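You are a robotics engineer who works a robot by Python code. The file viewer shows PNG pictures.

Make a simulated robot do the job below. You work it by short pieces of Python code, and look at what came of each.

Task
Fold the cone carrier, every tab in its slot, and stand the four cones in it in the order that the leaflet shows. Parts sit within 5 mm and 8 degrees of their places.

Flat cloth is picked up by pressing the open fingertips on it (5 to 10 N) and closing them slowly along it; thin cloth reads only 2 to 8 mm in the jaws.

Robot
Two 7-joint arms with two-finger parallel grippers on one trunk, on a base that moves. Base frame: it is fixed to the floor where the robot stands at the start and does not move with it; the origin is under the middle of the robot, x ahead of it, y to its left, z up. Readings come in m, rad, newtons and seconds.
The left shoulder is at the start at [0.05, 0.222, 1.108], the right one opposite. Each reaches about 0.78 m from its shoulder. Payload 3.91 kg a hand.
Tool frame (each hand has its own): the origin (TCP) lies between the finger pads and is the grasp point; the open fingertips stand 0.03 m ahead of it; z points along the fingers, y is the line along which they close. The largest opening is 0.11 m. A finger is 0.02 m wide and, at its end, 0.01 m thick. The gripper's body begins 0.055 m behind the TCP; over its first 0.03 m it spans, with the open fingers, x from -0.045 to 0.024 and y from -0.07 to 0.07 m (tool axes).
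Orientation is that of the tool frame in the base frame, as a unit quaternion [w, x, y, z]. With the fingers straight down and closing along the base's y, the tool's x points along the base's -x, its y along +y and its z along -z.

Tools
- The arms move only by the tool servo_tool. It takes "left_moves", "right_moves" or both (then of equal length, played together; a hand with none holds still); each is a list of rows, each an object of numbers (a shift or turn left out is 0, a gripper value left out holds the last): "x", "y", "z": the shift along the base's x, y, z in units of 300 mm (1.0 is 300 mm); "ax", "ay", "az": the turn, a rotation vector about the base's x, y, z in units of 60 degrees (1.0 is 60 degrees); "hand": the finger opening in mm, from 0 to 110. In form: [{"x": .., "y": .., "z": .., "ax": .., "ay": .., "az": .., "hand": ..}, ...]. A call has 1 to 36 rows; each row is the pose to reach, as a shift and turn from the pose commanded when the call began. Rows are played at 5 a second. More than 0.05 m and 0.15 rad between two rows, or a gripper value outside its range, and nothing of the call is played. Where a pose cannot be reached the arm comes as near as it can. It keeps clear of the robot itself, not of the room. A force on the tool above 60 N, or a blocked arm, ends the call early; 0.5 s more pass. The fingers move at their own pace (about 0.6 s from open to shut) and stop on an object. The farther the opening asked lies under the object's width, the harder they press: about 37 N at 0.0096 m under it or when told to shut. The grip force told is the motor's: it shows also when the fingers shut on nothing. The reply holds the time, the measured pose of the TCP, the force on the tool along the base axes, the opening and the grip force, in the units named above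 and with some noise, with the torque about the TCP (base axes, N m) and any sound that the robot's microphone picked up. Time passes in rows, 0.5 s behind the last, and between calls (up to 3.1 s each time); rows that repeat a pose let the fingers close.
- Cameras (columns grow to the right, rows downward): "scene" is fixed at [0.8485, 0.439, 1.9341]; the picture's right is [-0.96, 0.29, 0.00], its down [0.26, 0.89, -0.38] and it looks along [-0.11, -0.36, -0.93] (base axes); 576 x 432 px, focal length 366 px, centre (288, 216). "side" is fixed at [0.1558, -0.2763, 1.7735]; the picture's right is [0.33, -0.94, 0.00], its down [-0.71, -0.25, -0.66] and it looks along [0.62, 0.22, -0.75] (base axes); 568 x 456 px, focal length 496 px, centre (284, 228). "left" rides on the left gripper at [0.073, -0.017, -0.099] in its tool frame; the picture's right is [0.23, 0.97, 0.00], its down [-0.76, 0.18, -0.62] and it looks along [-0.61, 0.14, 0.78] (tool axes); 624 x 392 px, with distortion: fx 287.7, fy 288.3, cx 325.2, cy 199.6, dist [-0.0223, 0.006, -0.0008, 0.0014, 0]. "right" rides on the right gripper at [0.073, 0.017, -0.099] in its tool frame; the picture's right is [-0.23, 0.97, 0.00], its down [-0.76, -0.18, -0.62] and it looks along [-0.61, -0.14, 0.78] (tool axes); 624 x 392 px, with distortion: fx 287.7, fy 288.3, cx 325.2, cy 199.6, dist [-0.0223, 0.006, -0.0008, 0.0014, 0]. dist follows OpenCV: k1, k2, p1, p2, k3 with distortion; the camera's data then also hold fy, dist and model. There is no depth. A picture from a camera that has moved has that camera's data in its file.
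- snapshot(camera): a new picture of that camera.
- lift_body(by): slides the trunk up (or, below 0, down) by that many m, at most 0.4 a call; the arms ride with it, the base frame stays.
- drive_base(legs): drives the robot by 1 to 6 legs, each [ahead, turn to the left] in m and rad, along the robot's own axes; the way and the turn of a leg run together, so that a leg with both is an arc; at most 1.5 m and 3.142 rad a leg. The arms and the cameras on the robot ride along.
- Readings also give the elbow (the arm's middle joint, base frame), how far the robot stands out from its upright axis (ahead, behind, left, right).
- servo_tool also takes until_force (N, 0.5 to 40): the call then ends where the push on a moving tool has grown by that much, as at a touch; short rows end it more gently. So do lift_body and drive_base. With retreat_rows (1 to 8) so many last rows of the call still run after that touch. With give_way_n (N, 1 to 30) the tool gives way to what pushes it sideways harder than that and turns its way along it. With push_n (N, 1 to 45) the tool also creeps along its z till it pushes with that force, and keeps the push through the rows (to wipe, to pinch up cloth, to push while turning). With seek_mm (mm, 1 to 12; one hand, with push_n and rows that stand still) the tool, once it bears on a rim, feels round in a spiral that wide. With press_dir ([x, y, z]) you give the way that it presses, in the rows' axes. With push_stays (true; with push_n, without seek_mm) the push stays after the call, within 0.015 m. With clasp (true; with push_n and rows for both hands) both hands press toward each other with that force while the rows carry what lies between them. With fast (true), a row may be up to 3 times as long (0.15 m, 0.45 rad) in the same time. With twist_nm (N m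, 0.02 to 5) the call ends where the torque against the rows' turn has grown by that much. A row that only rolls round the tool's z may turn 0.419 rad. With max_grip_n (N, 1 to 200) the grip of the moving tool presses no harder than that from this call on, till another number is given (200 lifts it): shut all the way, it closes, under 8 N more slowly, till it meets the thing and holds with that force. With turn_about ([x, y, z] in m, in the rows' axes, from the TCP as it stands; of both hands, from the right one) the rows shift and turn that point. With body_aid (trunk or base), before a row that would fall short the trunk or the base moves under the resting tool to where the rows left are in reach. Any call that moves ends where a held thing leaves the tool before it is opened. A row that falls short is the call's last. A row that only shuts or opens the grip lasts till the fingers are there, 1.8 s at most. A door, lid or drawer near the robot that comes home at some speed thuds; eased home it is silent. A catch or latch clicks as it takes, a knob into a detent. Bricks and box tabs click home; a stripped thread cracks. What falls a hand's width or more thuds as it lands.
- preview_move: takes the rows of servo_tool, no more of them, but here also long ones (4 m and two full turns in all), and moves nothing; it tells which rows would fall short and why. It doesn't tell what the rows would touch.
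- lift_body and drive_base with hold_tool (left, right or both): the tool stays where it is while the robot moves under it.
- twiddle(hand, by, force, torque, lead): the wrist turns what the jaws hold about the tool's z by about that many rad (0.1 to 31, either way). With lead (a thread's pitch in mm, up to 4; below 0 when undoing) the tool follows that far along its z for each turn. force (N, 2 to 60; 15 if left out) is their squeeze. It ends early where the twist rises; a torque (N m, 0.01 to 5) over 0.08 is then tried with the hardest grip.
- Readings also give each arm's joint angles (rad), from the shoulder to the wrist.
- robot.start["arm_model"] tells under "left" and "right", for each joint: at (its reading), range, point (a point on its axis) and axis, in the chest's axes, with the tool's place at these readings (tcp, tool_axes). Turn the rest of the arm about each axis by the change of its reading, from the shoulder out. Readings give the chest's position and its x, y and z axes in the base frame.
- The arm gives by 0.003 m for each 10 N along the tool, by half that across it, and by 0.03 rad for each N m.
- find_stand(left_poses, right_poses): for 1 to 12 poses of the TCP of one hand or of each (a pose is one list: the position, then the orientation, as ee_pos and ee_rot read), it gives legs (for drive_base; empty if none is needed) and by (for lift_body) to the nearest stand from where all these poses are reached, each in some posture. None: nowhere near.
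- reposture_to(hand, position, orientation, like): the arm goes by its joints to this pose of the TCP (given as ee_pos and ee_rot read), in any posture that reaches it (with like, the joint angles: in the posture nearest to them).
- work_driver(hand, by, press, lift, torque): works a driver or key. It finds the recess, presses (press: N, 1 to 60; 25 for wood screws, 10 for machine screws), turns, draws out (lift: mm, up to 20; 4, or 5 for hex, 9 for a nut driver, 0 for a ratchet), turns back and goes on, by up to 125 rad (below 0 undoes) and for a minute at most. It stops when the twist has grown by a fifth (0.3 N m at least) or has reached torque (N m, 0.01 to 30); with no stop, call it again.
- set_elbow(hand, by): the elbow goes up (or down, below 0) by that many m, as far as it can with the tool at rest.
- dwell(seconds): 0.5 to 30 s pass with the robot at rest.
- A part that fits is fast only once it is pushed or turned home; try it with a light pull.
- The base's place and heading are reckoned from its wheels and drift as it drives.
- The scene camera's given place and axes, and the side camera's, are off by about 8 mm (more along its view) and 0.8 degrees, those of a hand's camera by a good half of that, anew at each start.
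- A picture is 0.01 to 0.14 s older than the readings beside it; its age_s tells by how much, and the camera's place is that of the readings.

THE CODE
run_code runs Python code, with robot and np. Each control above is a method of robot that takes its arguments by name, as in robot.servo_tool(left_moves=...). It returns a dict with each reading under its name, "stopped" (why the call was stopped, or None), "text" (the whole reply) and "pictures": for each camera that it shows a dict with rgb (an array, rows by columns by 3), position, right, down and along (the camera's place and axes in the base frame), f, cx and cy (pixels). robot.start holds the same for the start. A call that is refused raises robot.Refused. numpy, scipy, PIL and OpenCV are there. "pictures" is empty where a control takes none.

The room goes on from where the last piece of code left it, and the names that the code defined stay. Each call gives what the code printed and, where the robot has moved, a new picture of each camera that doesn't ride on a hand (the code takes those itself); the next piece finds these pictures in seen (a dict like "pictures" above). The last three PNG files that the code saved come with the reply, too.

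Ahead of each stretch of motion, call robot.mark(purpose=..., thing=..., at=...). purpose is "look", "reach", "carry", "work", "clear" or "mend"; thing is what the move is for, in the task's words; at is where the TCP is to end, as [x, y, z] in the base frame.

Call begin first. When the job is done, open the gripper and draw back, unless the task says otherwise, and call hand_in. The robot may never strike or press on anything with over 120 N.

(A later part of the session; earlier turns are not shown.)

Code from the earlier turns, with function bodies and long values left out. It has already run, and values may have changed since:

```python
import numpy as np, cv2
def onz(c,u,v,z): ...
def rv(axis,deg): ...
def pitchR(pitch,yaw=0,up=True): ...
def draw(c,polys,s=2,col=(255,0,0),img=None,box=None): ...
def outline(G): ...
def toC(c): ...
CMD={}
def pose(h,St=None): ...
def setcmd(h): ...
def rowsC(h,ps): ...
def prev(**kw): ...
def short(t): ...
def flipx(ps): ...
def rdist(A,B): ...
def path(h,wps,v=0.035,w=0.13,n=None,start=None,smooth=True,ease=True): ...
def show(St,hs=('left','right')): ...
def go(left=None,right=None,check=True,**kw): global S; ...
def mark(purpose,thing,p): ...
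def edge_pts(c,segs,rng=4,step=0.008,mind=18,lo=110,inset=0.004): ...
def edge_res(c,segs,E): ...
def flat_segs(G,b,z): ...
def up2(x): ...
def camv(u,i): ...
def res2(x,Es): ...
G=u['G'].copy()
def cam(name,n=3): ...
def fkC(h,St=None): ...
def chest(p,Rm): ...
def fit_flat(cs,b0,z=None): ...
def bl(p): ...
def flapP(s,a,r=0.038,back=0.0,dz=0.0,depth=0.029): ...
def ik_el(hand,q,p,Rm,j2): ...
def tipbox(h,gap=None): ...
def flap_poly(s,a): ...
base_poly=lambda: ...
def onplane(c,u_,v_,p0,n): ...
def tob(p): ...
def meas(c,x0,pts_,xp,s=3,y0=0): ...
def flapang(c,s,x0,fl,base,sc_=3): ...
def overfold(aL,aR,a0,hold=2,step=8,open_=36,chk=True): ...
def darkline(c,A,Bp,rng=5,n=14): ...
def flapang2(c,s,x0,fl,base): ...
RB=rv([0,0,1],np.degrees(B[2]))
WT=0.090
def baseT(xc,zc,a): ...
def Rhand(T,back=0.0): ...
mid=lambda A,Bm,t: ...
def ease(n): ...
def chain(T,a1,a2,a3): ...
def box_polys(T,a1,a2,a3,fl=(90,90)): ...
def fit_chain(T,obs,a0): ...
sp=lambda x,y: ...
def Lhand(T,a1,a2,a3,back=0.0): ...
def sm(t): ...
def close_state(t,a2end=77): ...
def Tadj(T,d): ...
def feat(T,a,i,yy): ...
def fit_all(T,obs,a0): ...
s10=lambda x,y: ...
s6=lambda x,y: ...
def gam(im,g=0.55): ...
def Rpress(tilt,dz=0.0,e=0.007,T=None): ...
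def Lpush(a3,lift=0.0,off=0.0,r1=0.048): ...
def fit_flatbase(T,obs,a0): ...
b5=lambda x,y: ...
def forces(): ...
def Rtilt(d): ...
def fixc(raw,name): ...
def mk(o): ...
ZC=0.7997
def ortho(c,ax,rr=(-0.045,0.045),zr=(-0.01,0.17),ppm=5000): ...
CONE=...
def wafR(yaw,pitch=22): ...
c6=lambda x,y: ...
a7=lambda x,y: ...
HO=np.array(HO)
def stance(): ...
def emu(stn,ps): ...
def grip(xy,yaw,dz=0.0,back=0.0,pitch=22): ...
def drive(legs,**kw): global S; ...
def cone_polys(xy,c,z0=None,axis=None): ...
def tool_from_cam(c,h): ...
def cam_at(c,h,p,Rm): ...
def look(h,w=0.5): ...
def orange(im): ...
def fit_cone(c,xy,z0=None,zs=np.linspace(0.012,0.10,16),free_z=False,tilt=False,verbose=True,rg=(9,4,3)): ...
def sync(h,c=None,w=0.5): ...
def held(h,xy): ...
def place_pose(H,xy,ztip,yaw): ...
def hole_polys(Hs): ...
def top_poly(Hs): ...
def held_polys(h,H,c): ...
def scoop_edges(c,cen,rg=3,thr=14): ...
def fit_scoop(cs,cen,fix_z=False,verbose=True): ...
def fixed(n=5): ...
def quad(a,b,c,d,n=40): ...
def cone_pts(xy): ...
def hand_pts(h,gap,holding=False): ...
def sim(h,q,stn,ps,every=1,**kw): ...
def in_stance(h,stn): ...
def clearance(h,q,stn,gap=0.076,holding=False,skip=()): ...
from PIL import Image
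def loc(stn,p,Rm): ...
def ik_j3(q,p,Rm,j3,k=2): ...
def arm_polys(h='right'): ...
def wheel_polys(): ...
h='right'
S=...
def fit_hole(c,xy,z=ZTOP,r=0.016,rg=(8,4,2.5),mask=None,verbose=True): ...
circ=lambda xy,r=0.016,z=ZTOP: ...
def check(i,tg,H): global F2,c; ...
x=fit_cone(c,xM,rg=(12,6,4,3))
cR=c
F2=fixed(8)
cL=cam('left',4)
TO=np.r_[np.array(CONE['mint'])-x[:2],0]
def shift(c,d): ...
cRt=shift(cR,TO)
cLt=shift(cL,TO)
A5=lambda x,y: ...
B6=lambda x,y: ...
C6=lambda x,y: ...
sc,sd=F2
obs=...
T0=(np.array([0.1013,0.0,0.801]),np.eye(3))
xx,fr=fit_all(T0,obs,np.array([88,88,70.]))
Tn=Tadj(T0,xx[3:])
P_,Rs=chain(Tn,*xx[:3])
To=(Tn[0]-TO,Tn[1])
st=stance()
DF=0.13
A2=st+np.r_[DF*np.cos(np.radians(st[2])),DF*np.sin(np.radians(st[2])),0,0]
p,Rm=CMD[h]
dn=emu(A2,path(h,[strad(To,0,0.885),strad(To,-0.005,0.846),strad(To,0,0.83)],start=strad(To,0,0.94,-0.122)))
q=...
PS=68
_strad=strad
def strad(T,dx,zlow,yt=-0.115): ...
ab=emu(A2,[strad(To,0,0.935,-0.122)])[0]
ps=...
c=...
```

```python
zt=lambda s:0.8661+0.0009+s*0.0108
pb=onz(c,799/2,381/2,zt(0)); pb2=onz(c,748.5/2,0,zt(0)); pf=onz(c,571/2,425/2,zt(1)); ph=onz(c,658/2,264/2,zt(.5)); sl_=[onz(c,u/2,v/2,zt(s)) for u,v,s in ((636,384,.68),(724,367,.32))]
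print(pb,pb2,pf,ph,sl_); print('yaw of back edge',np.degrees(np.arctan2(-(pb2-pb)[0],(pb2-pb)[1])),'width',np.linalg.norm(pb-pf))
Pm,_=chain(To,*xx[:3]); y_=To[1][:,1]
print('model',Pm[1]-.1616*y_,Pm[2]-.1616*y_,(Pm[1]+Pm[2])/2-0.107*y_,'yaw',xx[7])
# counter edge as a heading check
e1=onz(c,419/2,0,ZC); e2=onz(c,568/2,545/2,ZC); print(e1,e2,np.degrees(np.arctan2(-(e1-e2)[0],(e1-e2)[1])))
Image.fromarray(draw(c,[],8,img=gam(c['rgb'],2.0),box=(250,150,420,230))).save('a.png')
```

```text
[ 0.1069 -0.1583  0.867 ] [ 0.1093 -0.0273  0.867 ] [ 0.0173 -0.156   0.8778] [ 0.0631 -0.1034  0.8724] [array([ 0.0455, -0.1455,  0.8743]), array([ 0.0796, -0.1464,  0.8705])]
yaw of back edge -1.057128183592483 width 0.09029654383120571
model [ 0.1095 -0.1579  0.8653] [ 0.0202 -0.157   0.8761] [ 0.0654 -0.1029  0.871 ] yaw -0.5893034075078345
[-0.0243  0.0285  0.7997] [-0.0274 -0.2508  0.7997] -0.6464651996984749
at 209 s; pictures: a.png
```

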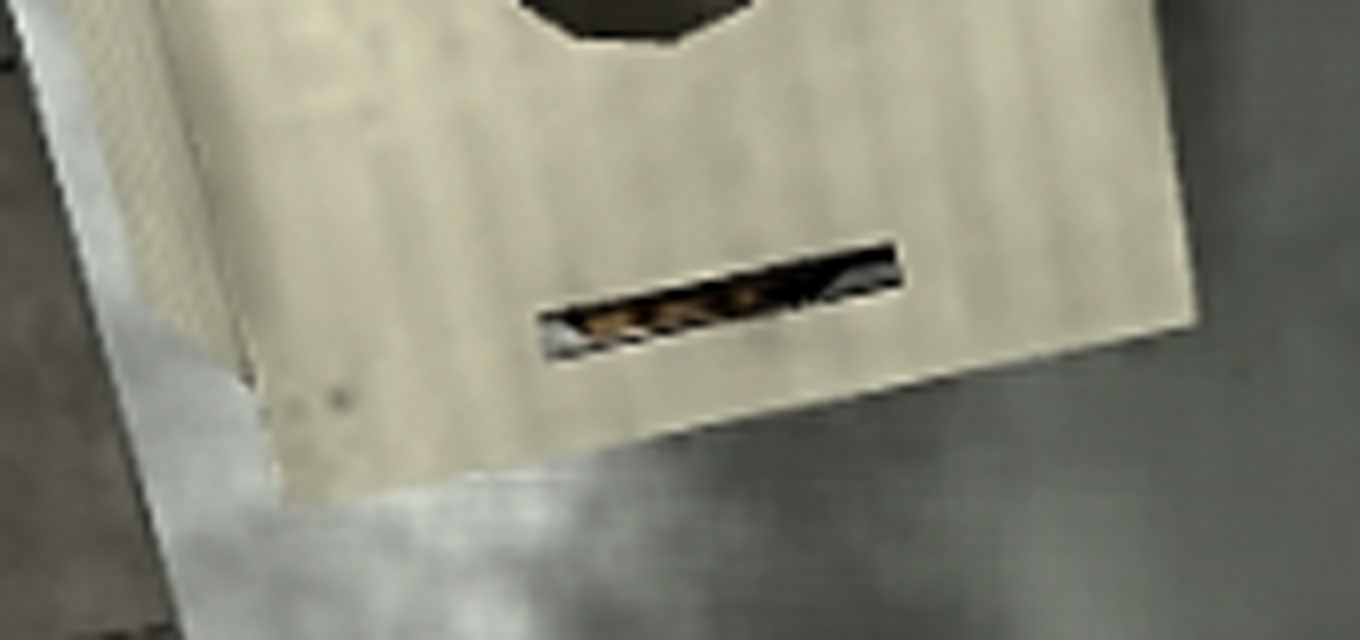

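```python
pv=To[0]+To[1]@[0,-0.13,0]; Rz=rv([0,0,1],-0.4); To2=(pv+Rz@(To[0]-pv)+[-0.0026,-0.0003,0],Rz@To[1])
ps=path(h,[strad(To2,0,0.89)+(110,),strad(To2,-0.002,0.864)+(110,),strad(To2,-0.0045,0.848)+(110,)],n=7)
mark('mend','carrier front wall',ps[-1][0])
go(right=ps); forces()
c=look(h); Image.fromarray(draw(c,box_polys(To2,*xx[:3]),2)).save('a.png')
cL=cam('left',4); Image.fromarray(draw(cL,[],2)).save('b.png')
sd=fixed(4)[1]; Image.fromarray(draw(sd,[],6,box=(40,195,200,375))).save('c.png')
```

```text
t 210.8 stopped None {}
right p [ 0.056  -0.1199  0.8797] cmd [ 0.0568 -0.1216  0.8796] rot err 0.1 F [0.877  1.0153 0.5   ] M [-0.0077  0.0185  0.02  ] gap 0.11 0.0 q [1.333, 0.883, -1.449, 1.34, -1.363, 1.283, -1.084]
  >> right joints allow a turn about the tool's z of: [4.189, -1.92]
  >> stops so far: 2
left mean F [-0.5385 -0.0077  0.4   ] M [ 0.0038 -0.0092  0.01  ] [-0.1962  0.3494  1.005 ]
right mean F [0.877  1.0153 0.5   ] M [-0.0077  0.0185  0.02  ] [ 0.056  -0.1199  0.8797]
at 211 s; pictures: scene, side, a.png, b.png, c.png
```

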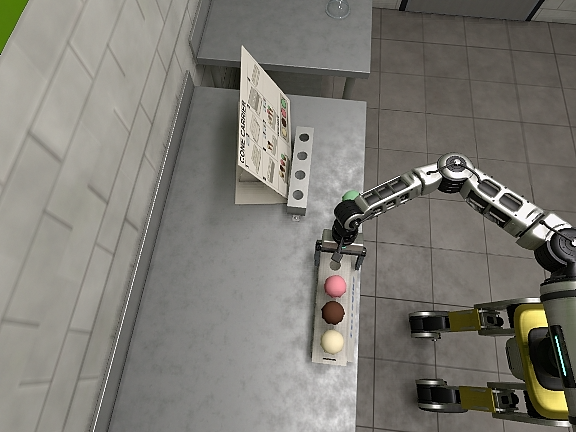

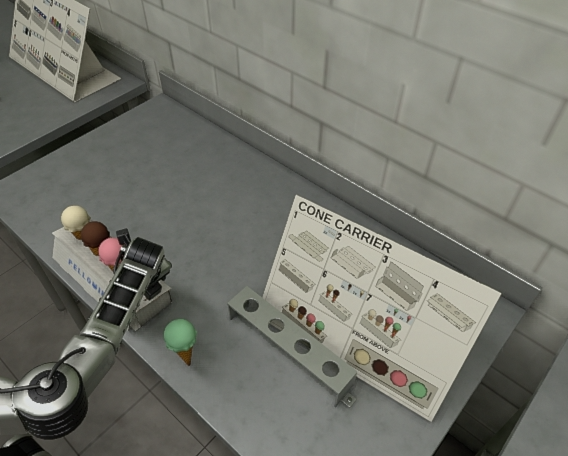

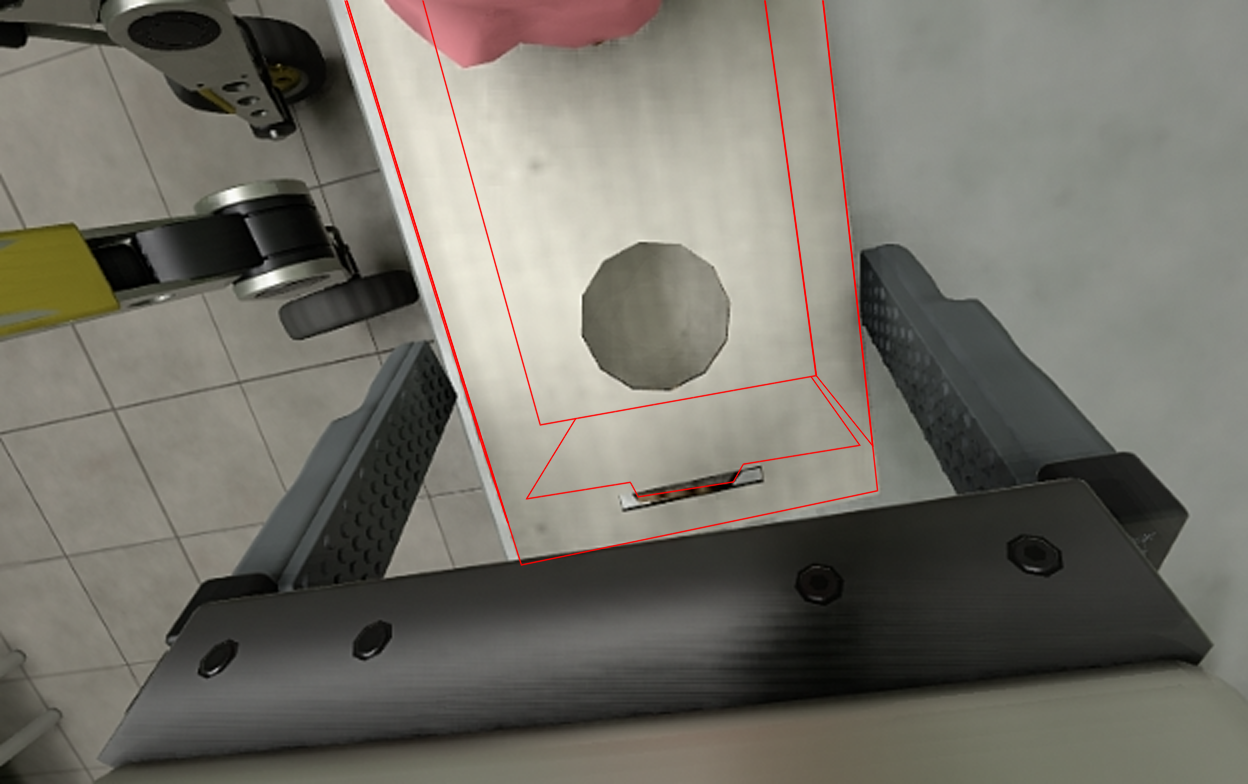

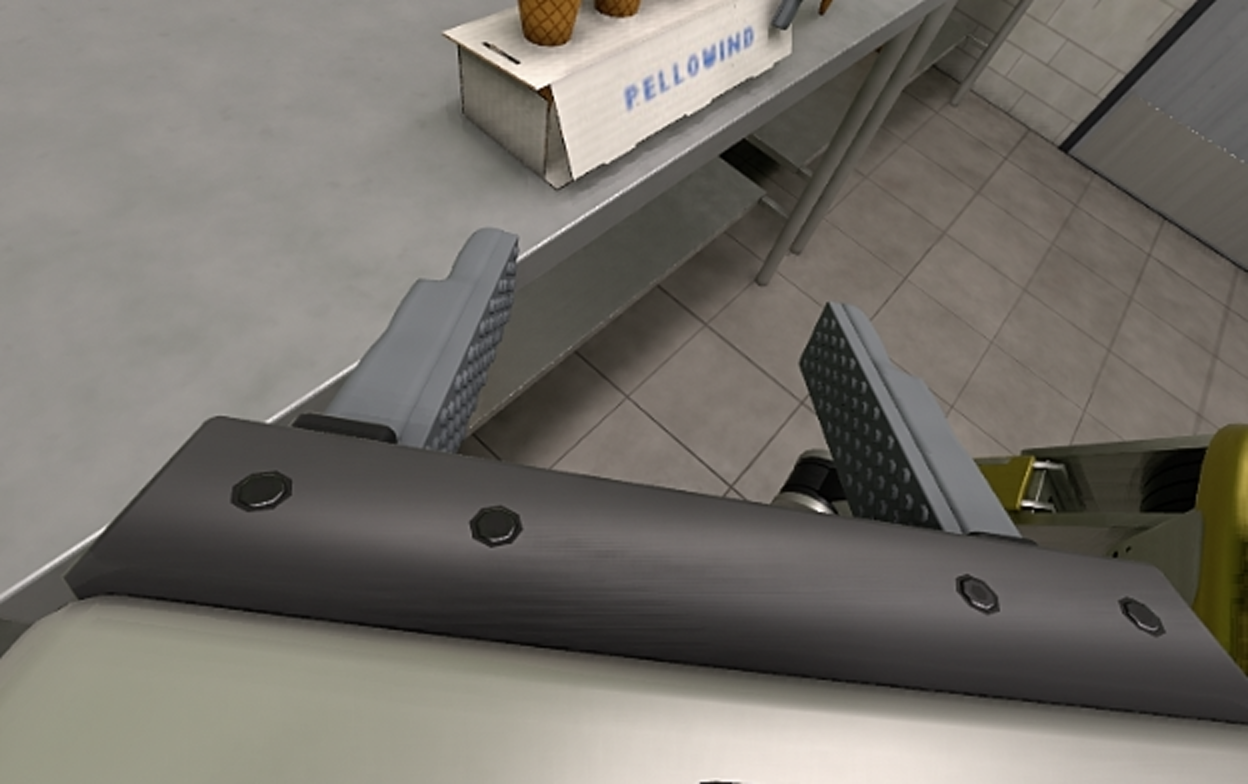

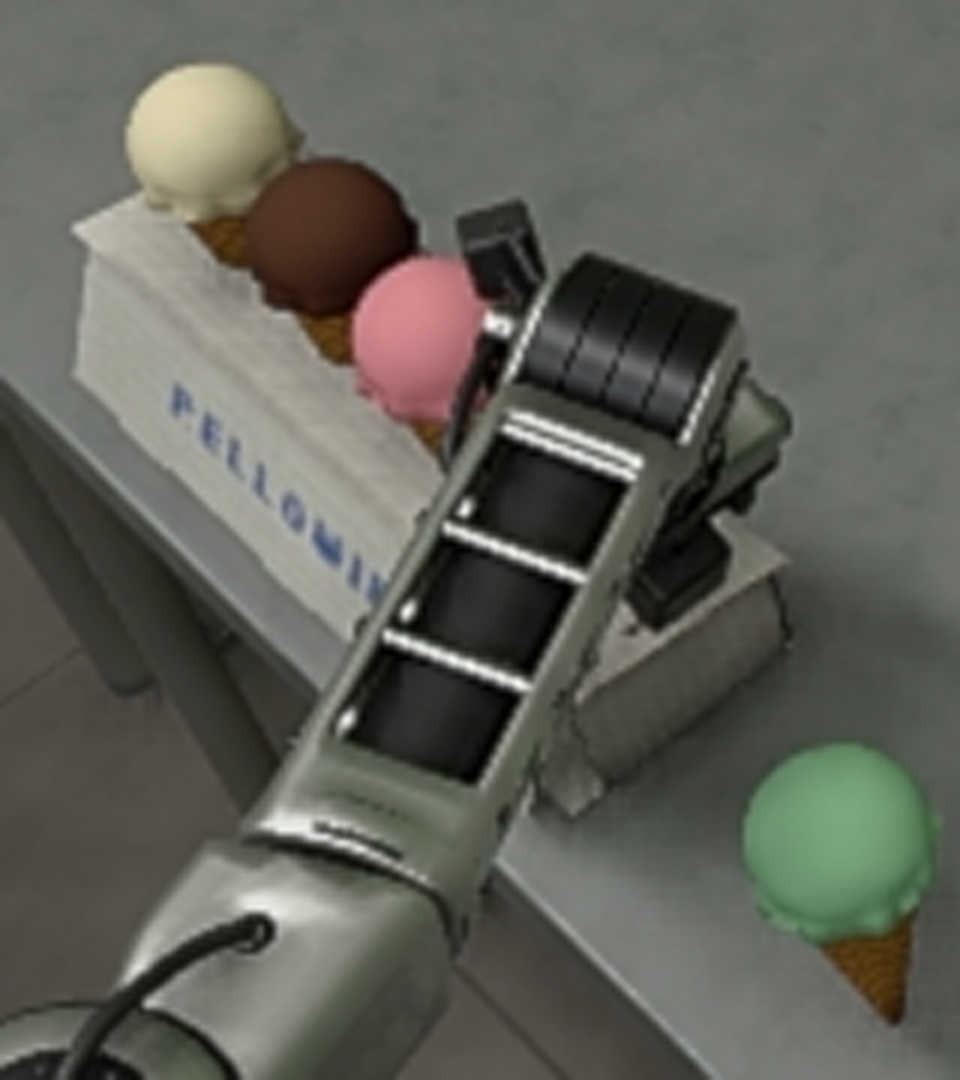

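```python
p,Rm=CMD[h]
pads=[[p+Rm@[x,sg*0.055,z] for x,z in ((.01,-.04),(.01,.03),(-.01,.03),(-.01,-.04))] for sg in (1,-1)]
Image.fromarray(draw(c,pads,4,box=(160,90,500,300))).save('a.png')
print('back edge',onz(c,858/2,300/2,0.867),onz(c,824/2,0,0.867),'TCP',p)
cLo=cL
Image.fromarray(draw(cL,box_polys(To2,*xx[:3])+pads,6,box=(210,0,430,110))).save('b.png')
Image.fromarray(draw(cL,[],6,box=(210,0,430,110))).save('c.png')
```

```text
back edge [ 0.1074 -0.1106  0.867 ] [ 0.1084 -0.0518  0.867 ] TCP [ 0.0566 -0.1208  0.8795]
at 211 s; pictures: a.png, b.png, c.png
```

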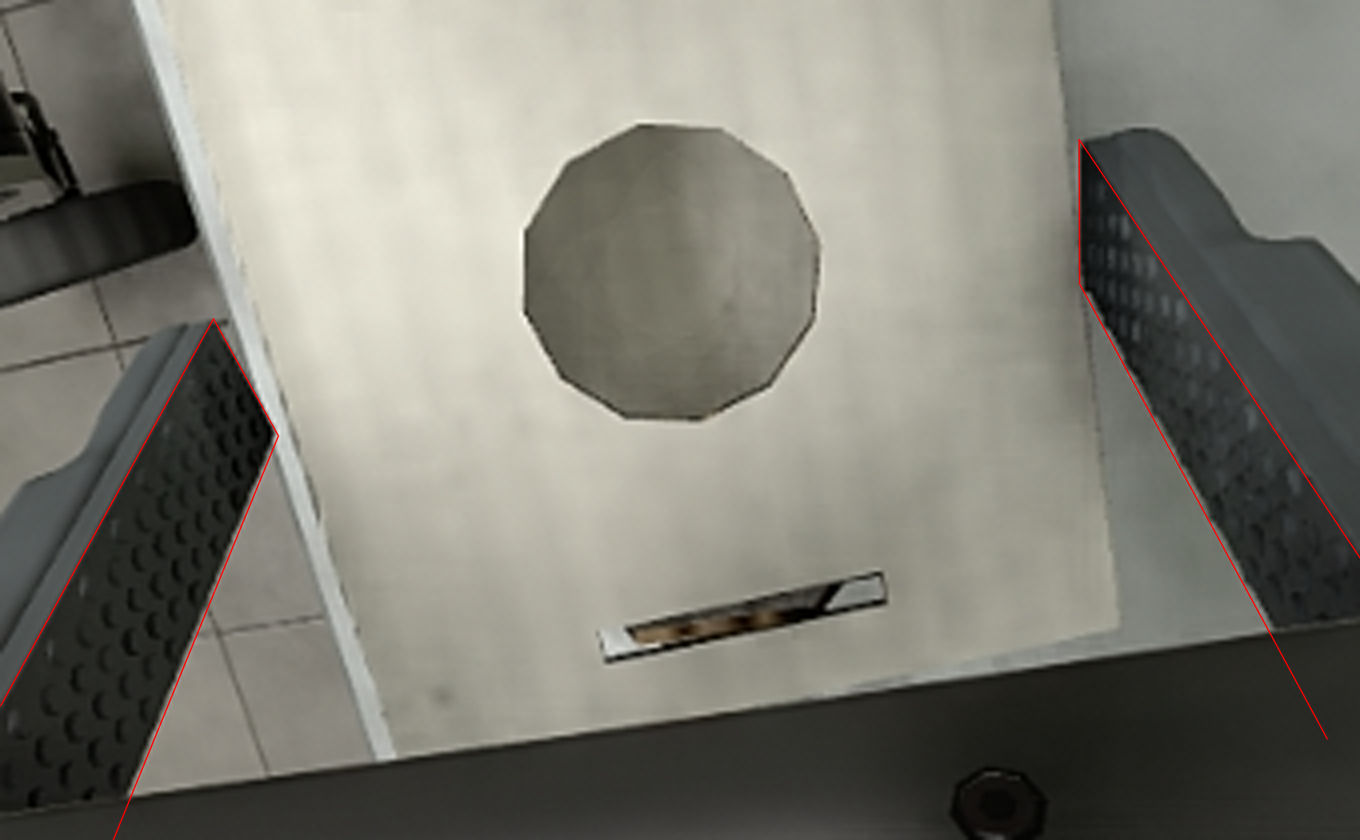

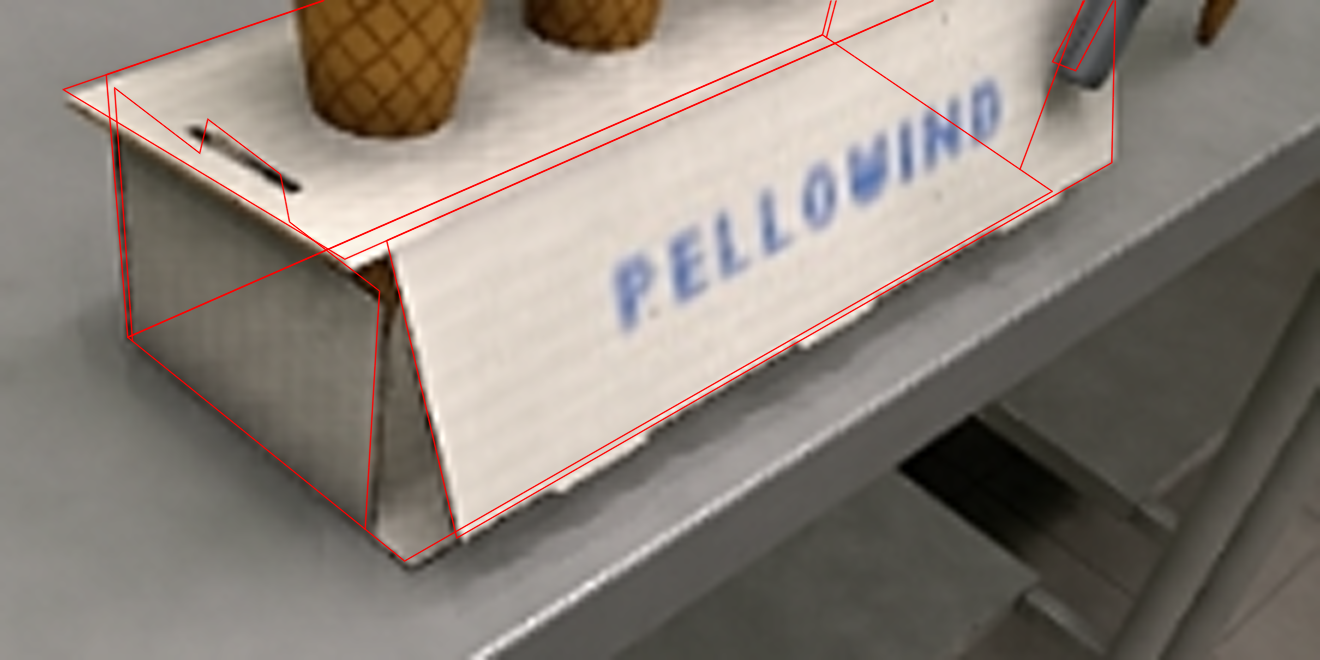

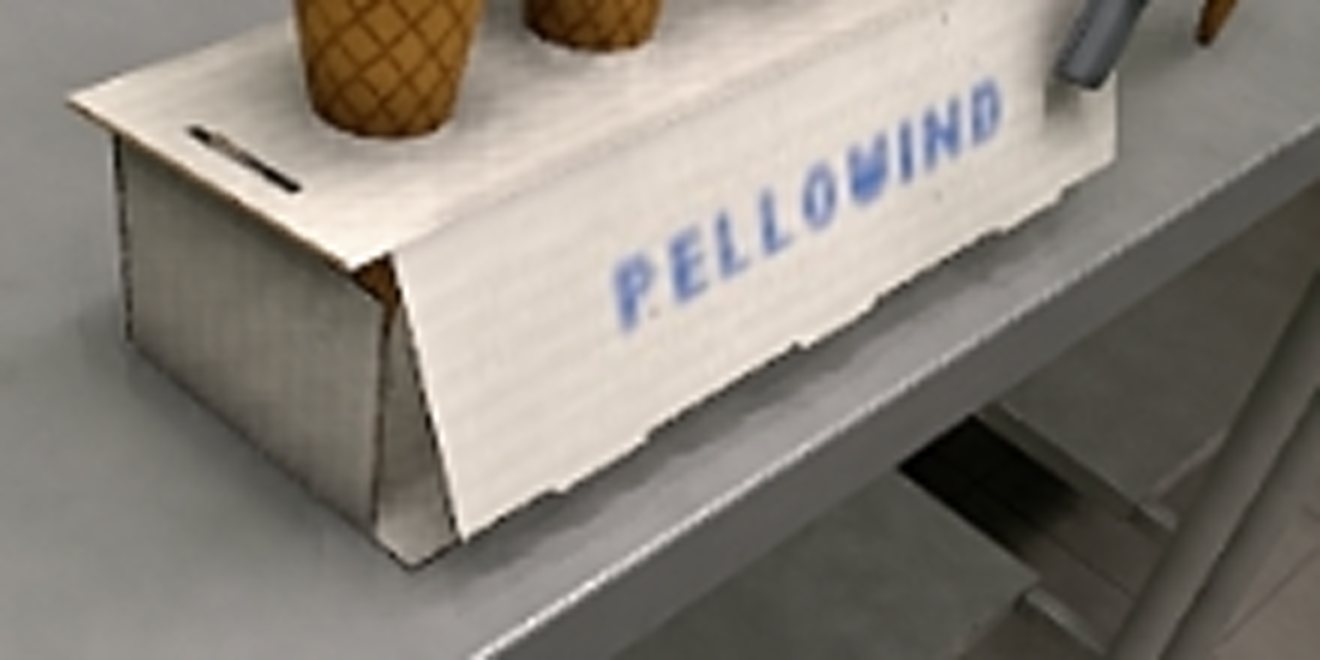

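```python
ps=[(p+[0,0,-0.0028],Rm,110),(p+[0.0018,0,-0.0038],Rm,105),(p+[0.0036,0,-0.0042],Rm,99),(p+[0.0036,0,-0.0042],Rm,0)]
mark('mend','carrier front wall',ps[-1][0])
go(right=ps,max_grip_n=7.5); forces()
def views(a=None):
    global c,cL,sd,F2
    c=look(h,0.0); Image.fromarray(draw(c,[],2)).save('a.png')
    cL=cam('left',6); Image.fromarray(draw(cL,[],6,box=(210,0,430,110))).save('b.png')
    F2=fixed(5); Image.fromarray(np.hstack([draw(F2[1],[],6,box=(40,195,200,375)),draw(F2[0],[],6,box=(295,200,385,380))])).save('c.png')
views()
```

```text
t 212.8 stopped None {}
right p [ 0.0614 -0.1213  0.8738] cmd [ 0.0602 -0.1208  0.8753] rot err 0.1 F [ 0.223  -1.3154 -0.4   ] M [-0.0331 -0.0246  0.01  ] gap 0.0909 10.0 q [1.326, 0.869, -1.449, 1.314, -1.363, 1.279, -1.1]
  >> right joints allow a turn about the tool's z of: [4.189, -1.92]
  >> stops so far: 2
left mean F [-0.0307  0.8538  0.1   ] M [-0.0077  0.0185 -0.01  ] [-0.1962  0.3494  1.005 ]
right mean F [ 0.223  -1.3154 -0.4   ] M [-0.0331 -0.0246  0.01  ] [ 0.0614 -0.1213  0.8738]
at 213 s; pictures: scene, side, a.png, b.png, c.png
```

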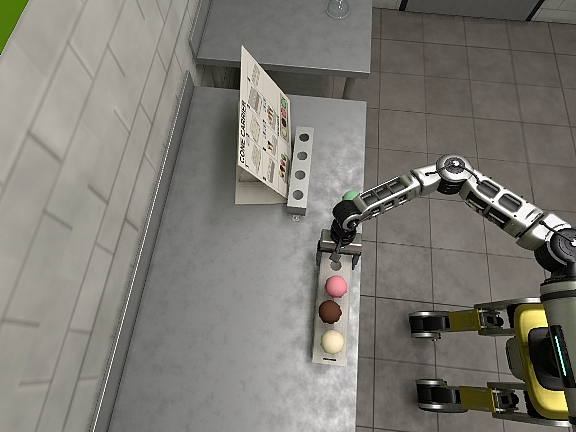

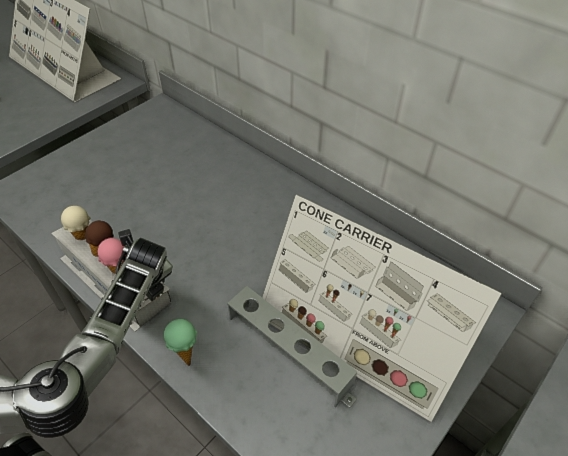

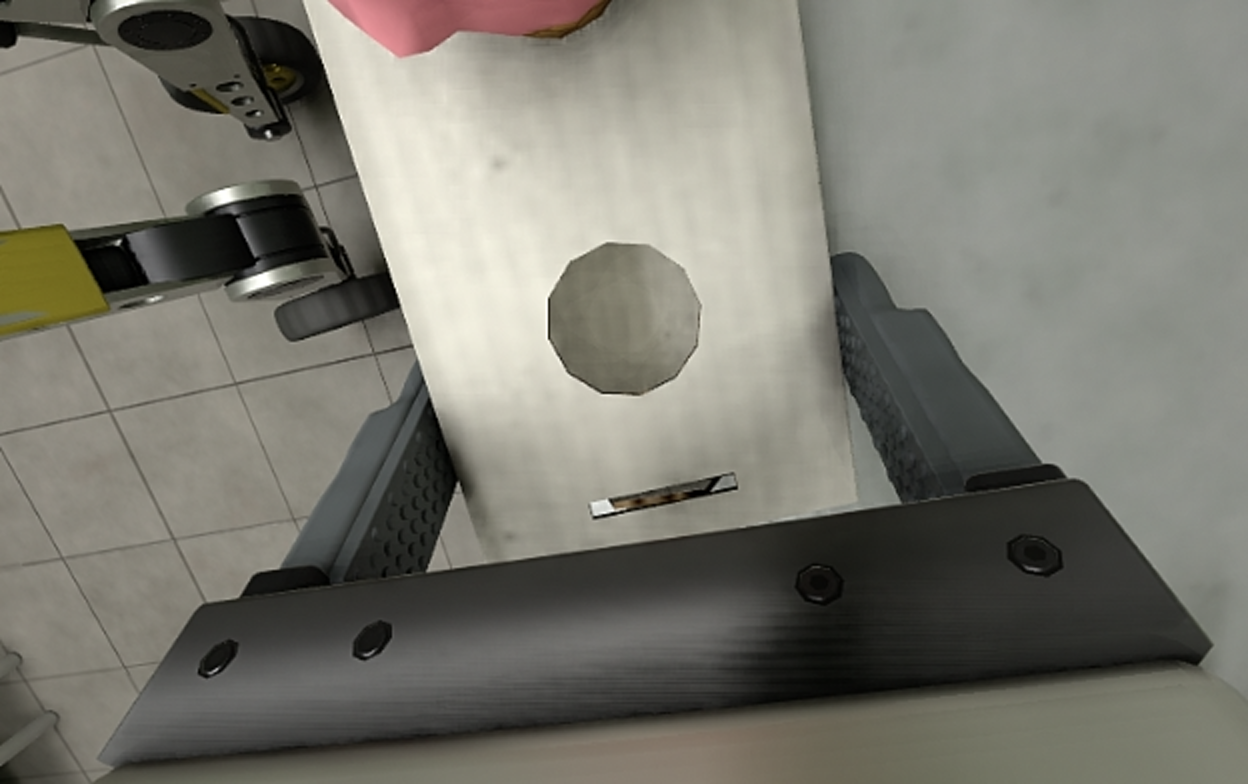

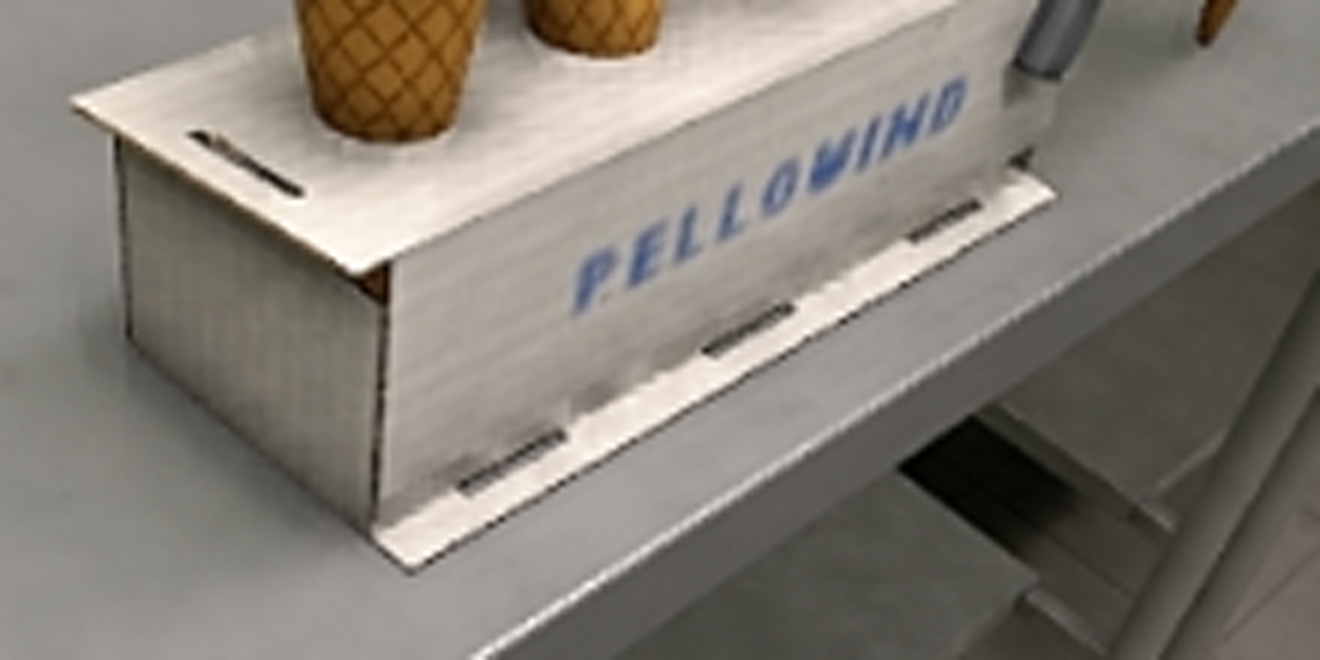

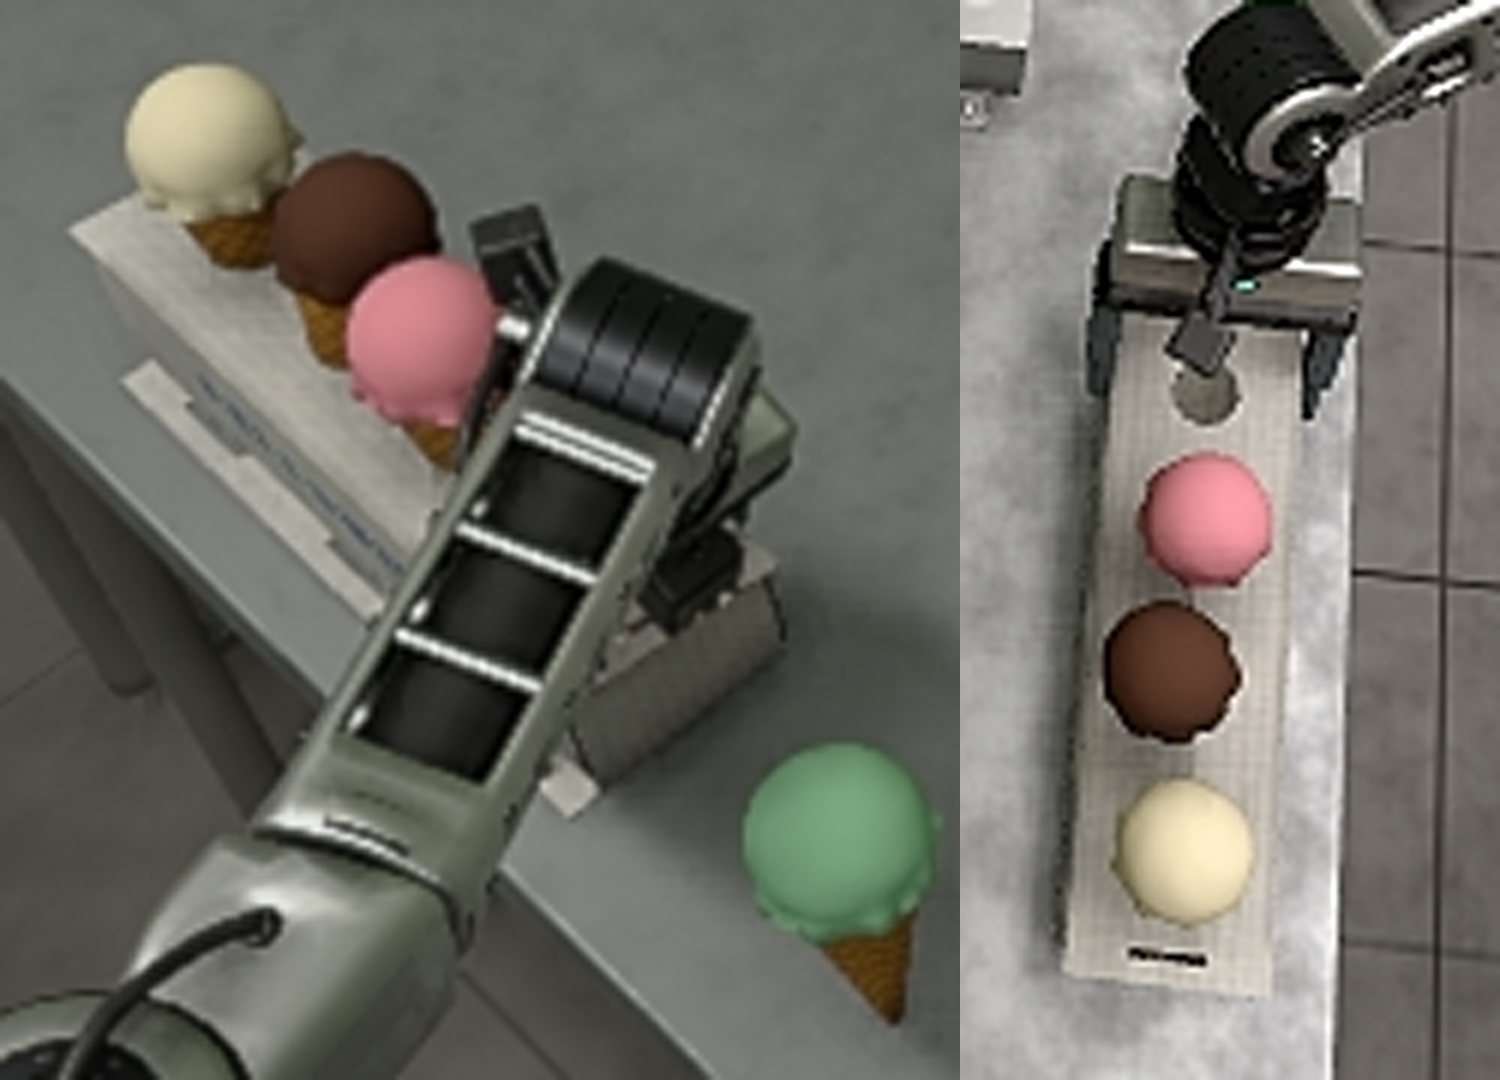

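```python
s2=fit_scoop(F2,np.array([0.070,0.032,0.932])); s2=fit_scoop(F2,np.array([0.060,0.108,0.932])); s2=fit_scoop(F2[:1],np.array([0.058,-0.035,0.932]),fix_z=True)
p,Rm=CMD[h]
ps=[(p+[0,0,-d],Rm) for d in (0.0015,0.004,0.0065,0.009,0.011,0.0125,0.0125,0.0125)]
mark('mend','carrier front wall tabs',ps[-1][0])
go(right=ps); forces(); views()
```

```text
scoop [0.0721 0.0322 0.9281 0.0275] [27, 24] 0.27
scoop [0.0605 0.1092 0.9306 0.0275] [27, 27] 0.14
scoop [ 0.0587 -0.0347  0.932   0.0275] [27] 0.19
t 214.5 stopped None {}
right p [ 0.0618 -0.1209  0.8649] cmd [ 0.0602 -0.1208  0.8628] rot err 0.9 F [ 0.4308 -0.2539  6.6   ] M [ 0.01 -0.18  0.02] gap 0.0917 9.6 q [1.304, 0.871, -1.449, 1.311, -1.372, 1.248, -1.115]
  >> right joints allow a turn about the tool's z of: [4.189, -1.745]
  >> stops so far: 2
left mean F [-0.0254  0.0869 -0.04  ] M [ 0.0062 -0.0408 -0.01  ] [-0.1966  0.3494  1.0051]
right mean F [-0.0546 -0.0769  7.06  ] M [ 0.01 -0.18  0.02] [ 0.0618 -0.1209  0.8649]
at 215 s; pictures: scene, side, a.png, b.png, c.png
```

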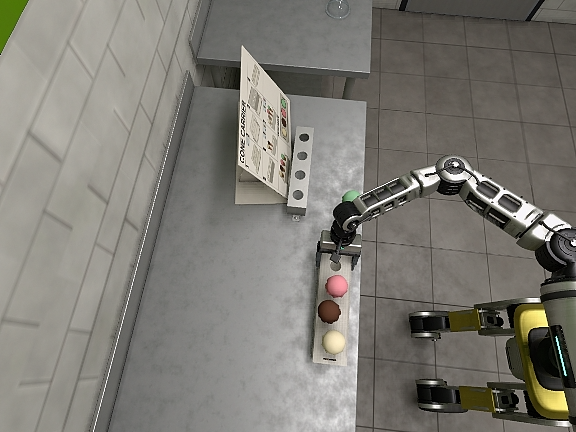

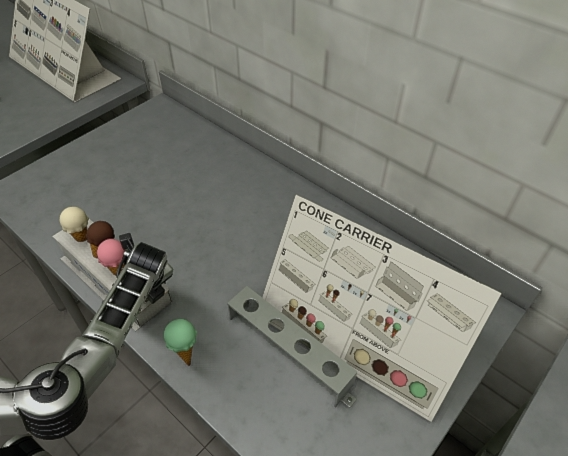

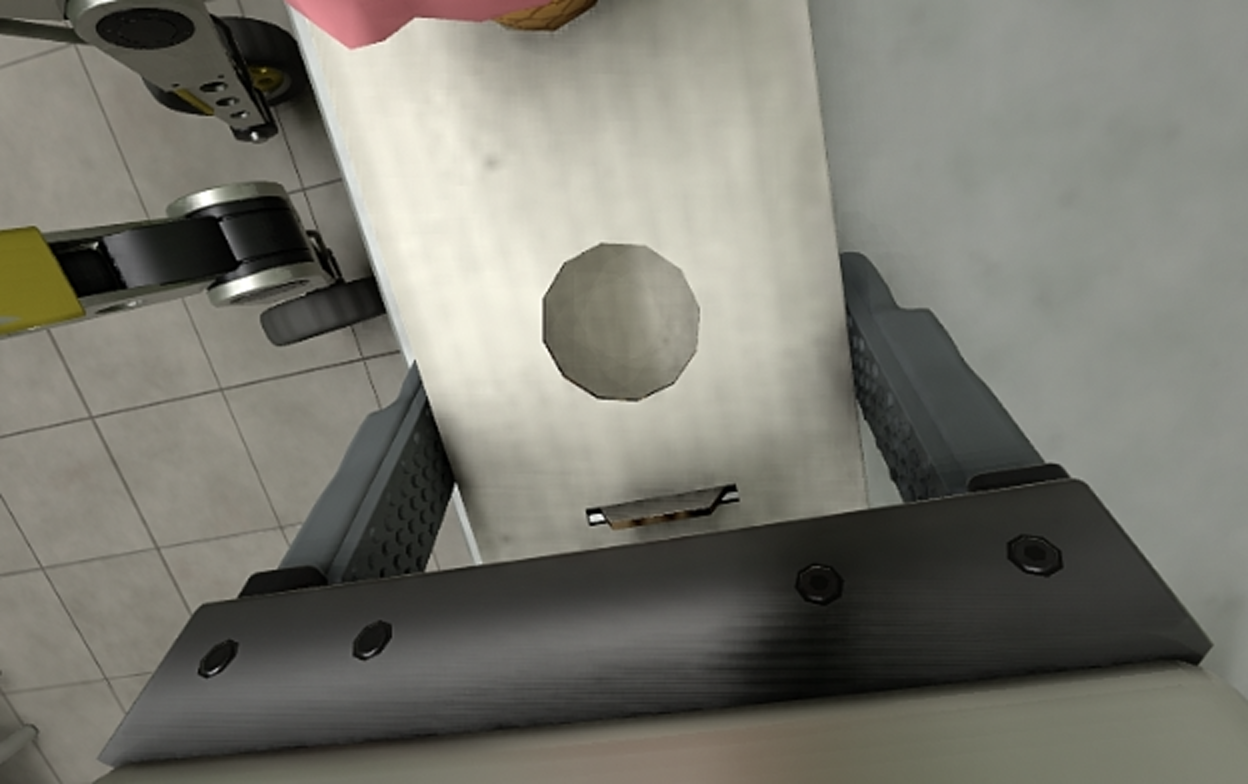

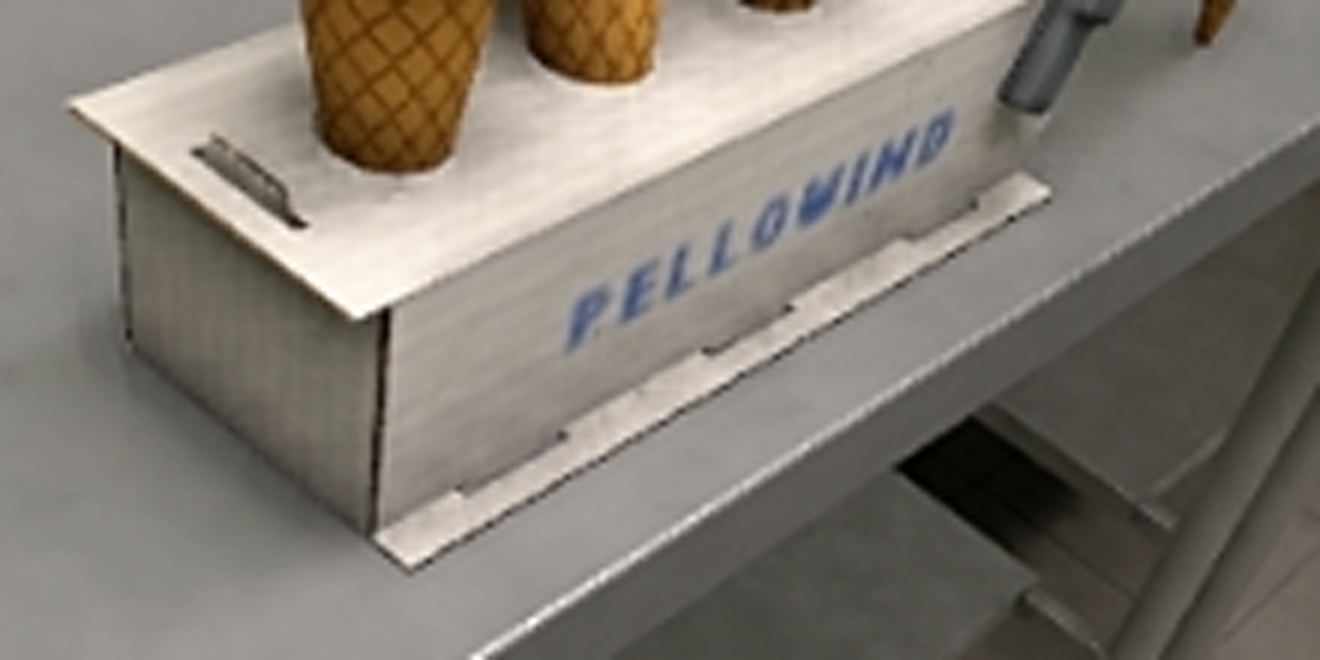

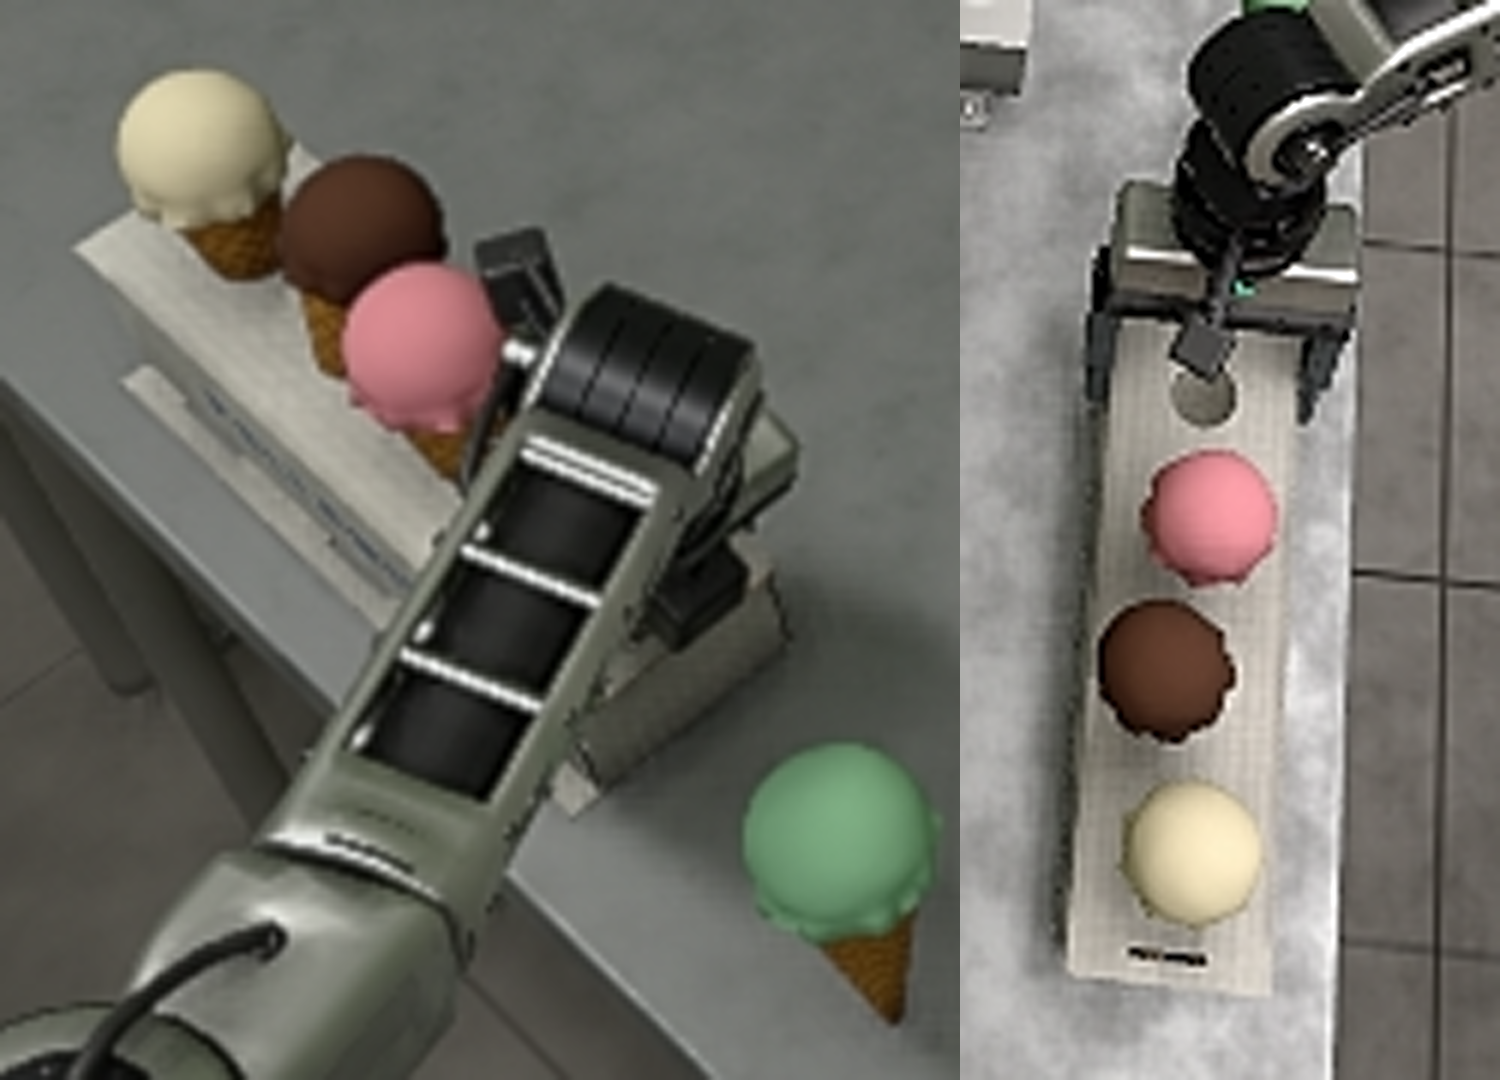

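```python
p,Rm=CMD[h]
ps=[(p+[0,0,-d],Rm) for d in (0.001,0.002,0.003,0.003,0.003)]
mark('mend','carrier front wall tabs',ps[-1][0])
go(right=ps); forces(); views(); print(S['text'].split('chest axes')[-1]); print([k for k in S])
```

```text
t 215.7 stopped None {'heard': 'click, click, click'}
right p [ 0.0614 -0.1215  0.8629] cmd [ 0.0602 -0.1208  0.8598] rot err 0.9 F [-0.4 -0.6  6.4] M [ 0.0208 -0.1538  0.02  ] gap 0.0916 9.3 q [1.302, 0.869, -1.449, 1.311, -1.37, 1.248, -1.115]
  >> right joints allow a turn about the tool's z of: [4.189, -1.745]
  >> heard: click, click, click
  >> stops so far: 2
left mean F [-0.2546  0.2731 -0.02  ] M [ 0.0146  0.0169 -0.02  ] [-0.1968  0.3496  1.0051]
right mean F [-1.177  -1.0753  8.31  ] M [ 0.0208 -0.1538  0.02  ] [ 0.0614 -0.1215  0.8629]
: [[0.9512, -0.3085, 0.0008], [0.3085, 0.9512, -0.0003], [-0.0007, 0.0005, 1.0]]
heard: click, click, click
stops so far: 2
['stopped', 'text', 't', 'left_ee_pos', 'left_ee_rot', 'left_contact_force', 'left_mean force', 'left_moment', 'left_finger_gap', 'left_gripper_force', 'left_joint angles', 'left_elbow', 'right_ee_pos', 'right_ee_rot', 'right_contact_force', 'right_mean force', 'right_moment', 'right_finger_gap', 'right_gripper_force', 'right_joint angles', 'right_elbow', "right joints allow a turn about the tool's z of", 'trunk travel left (down, up)', 'robot x, y, heading', 'stands out', 'chest position', 'chest axes', 'heard', 'stops so far', 'pictures']
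at 216 s; pictures: scene, side, a.png, b.png, c.png
```

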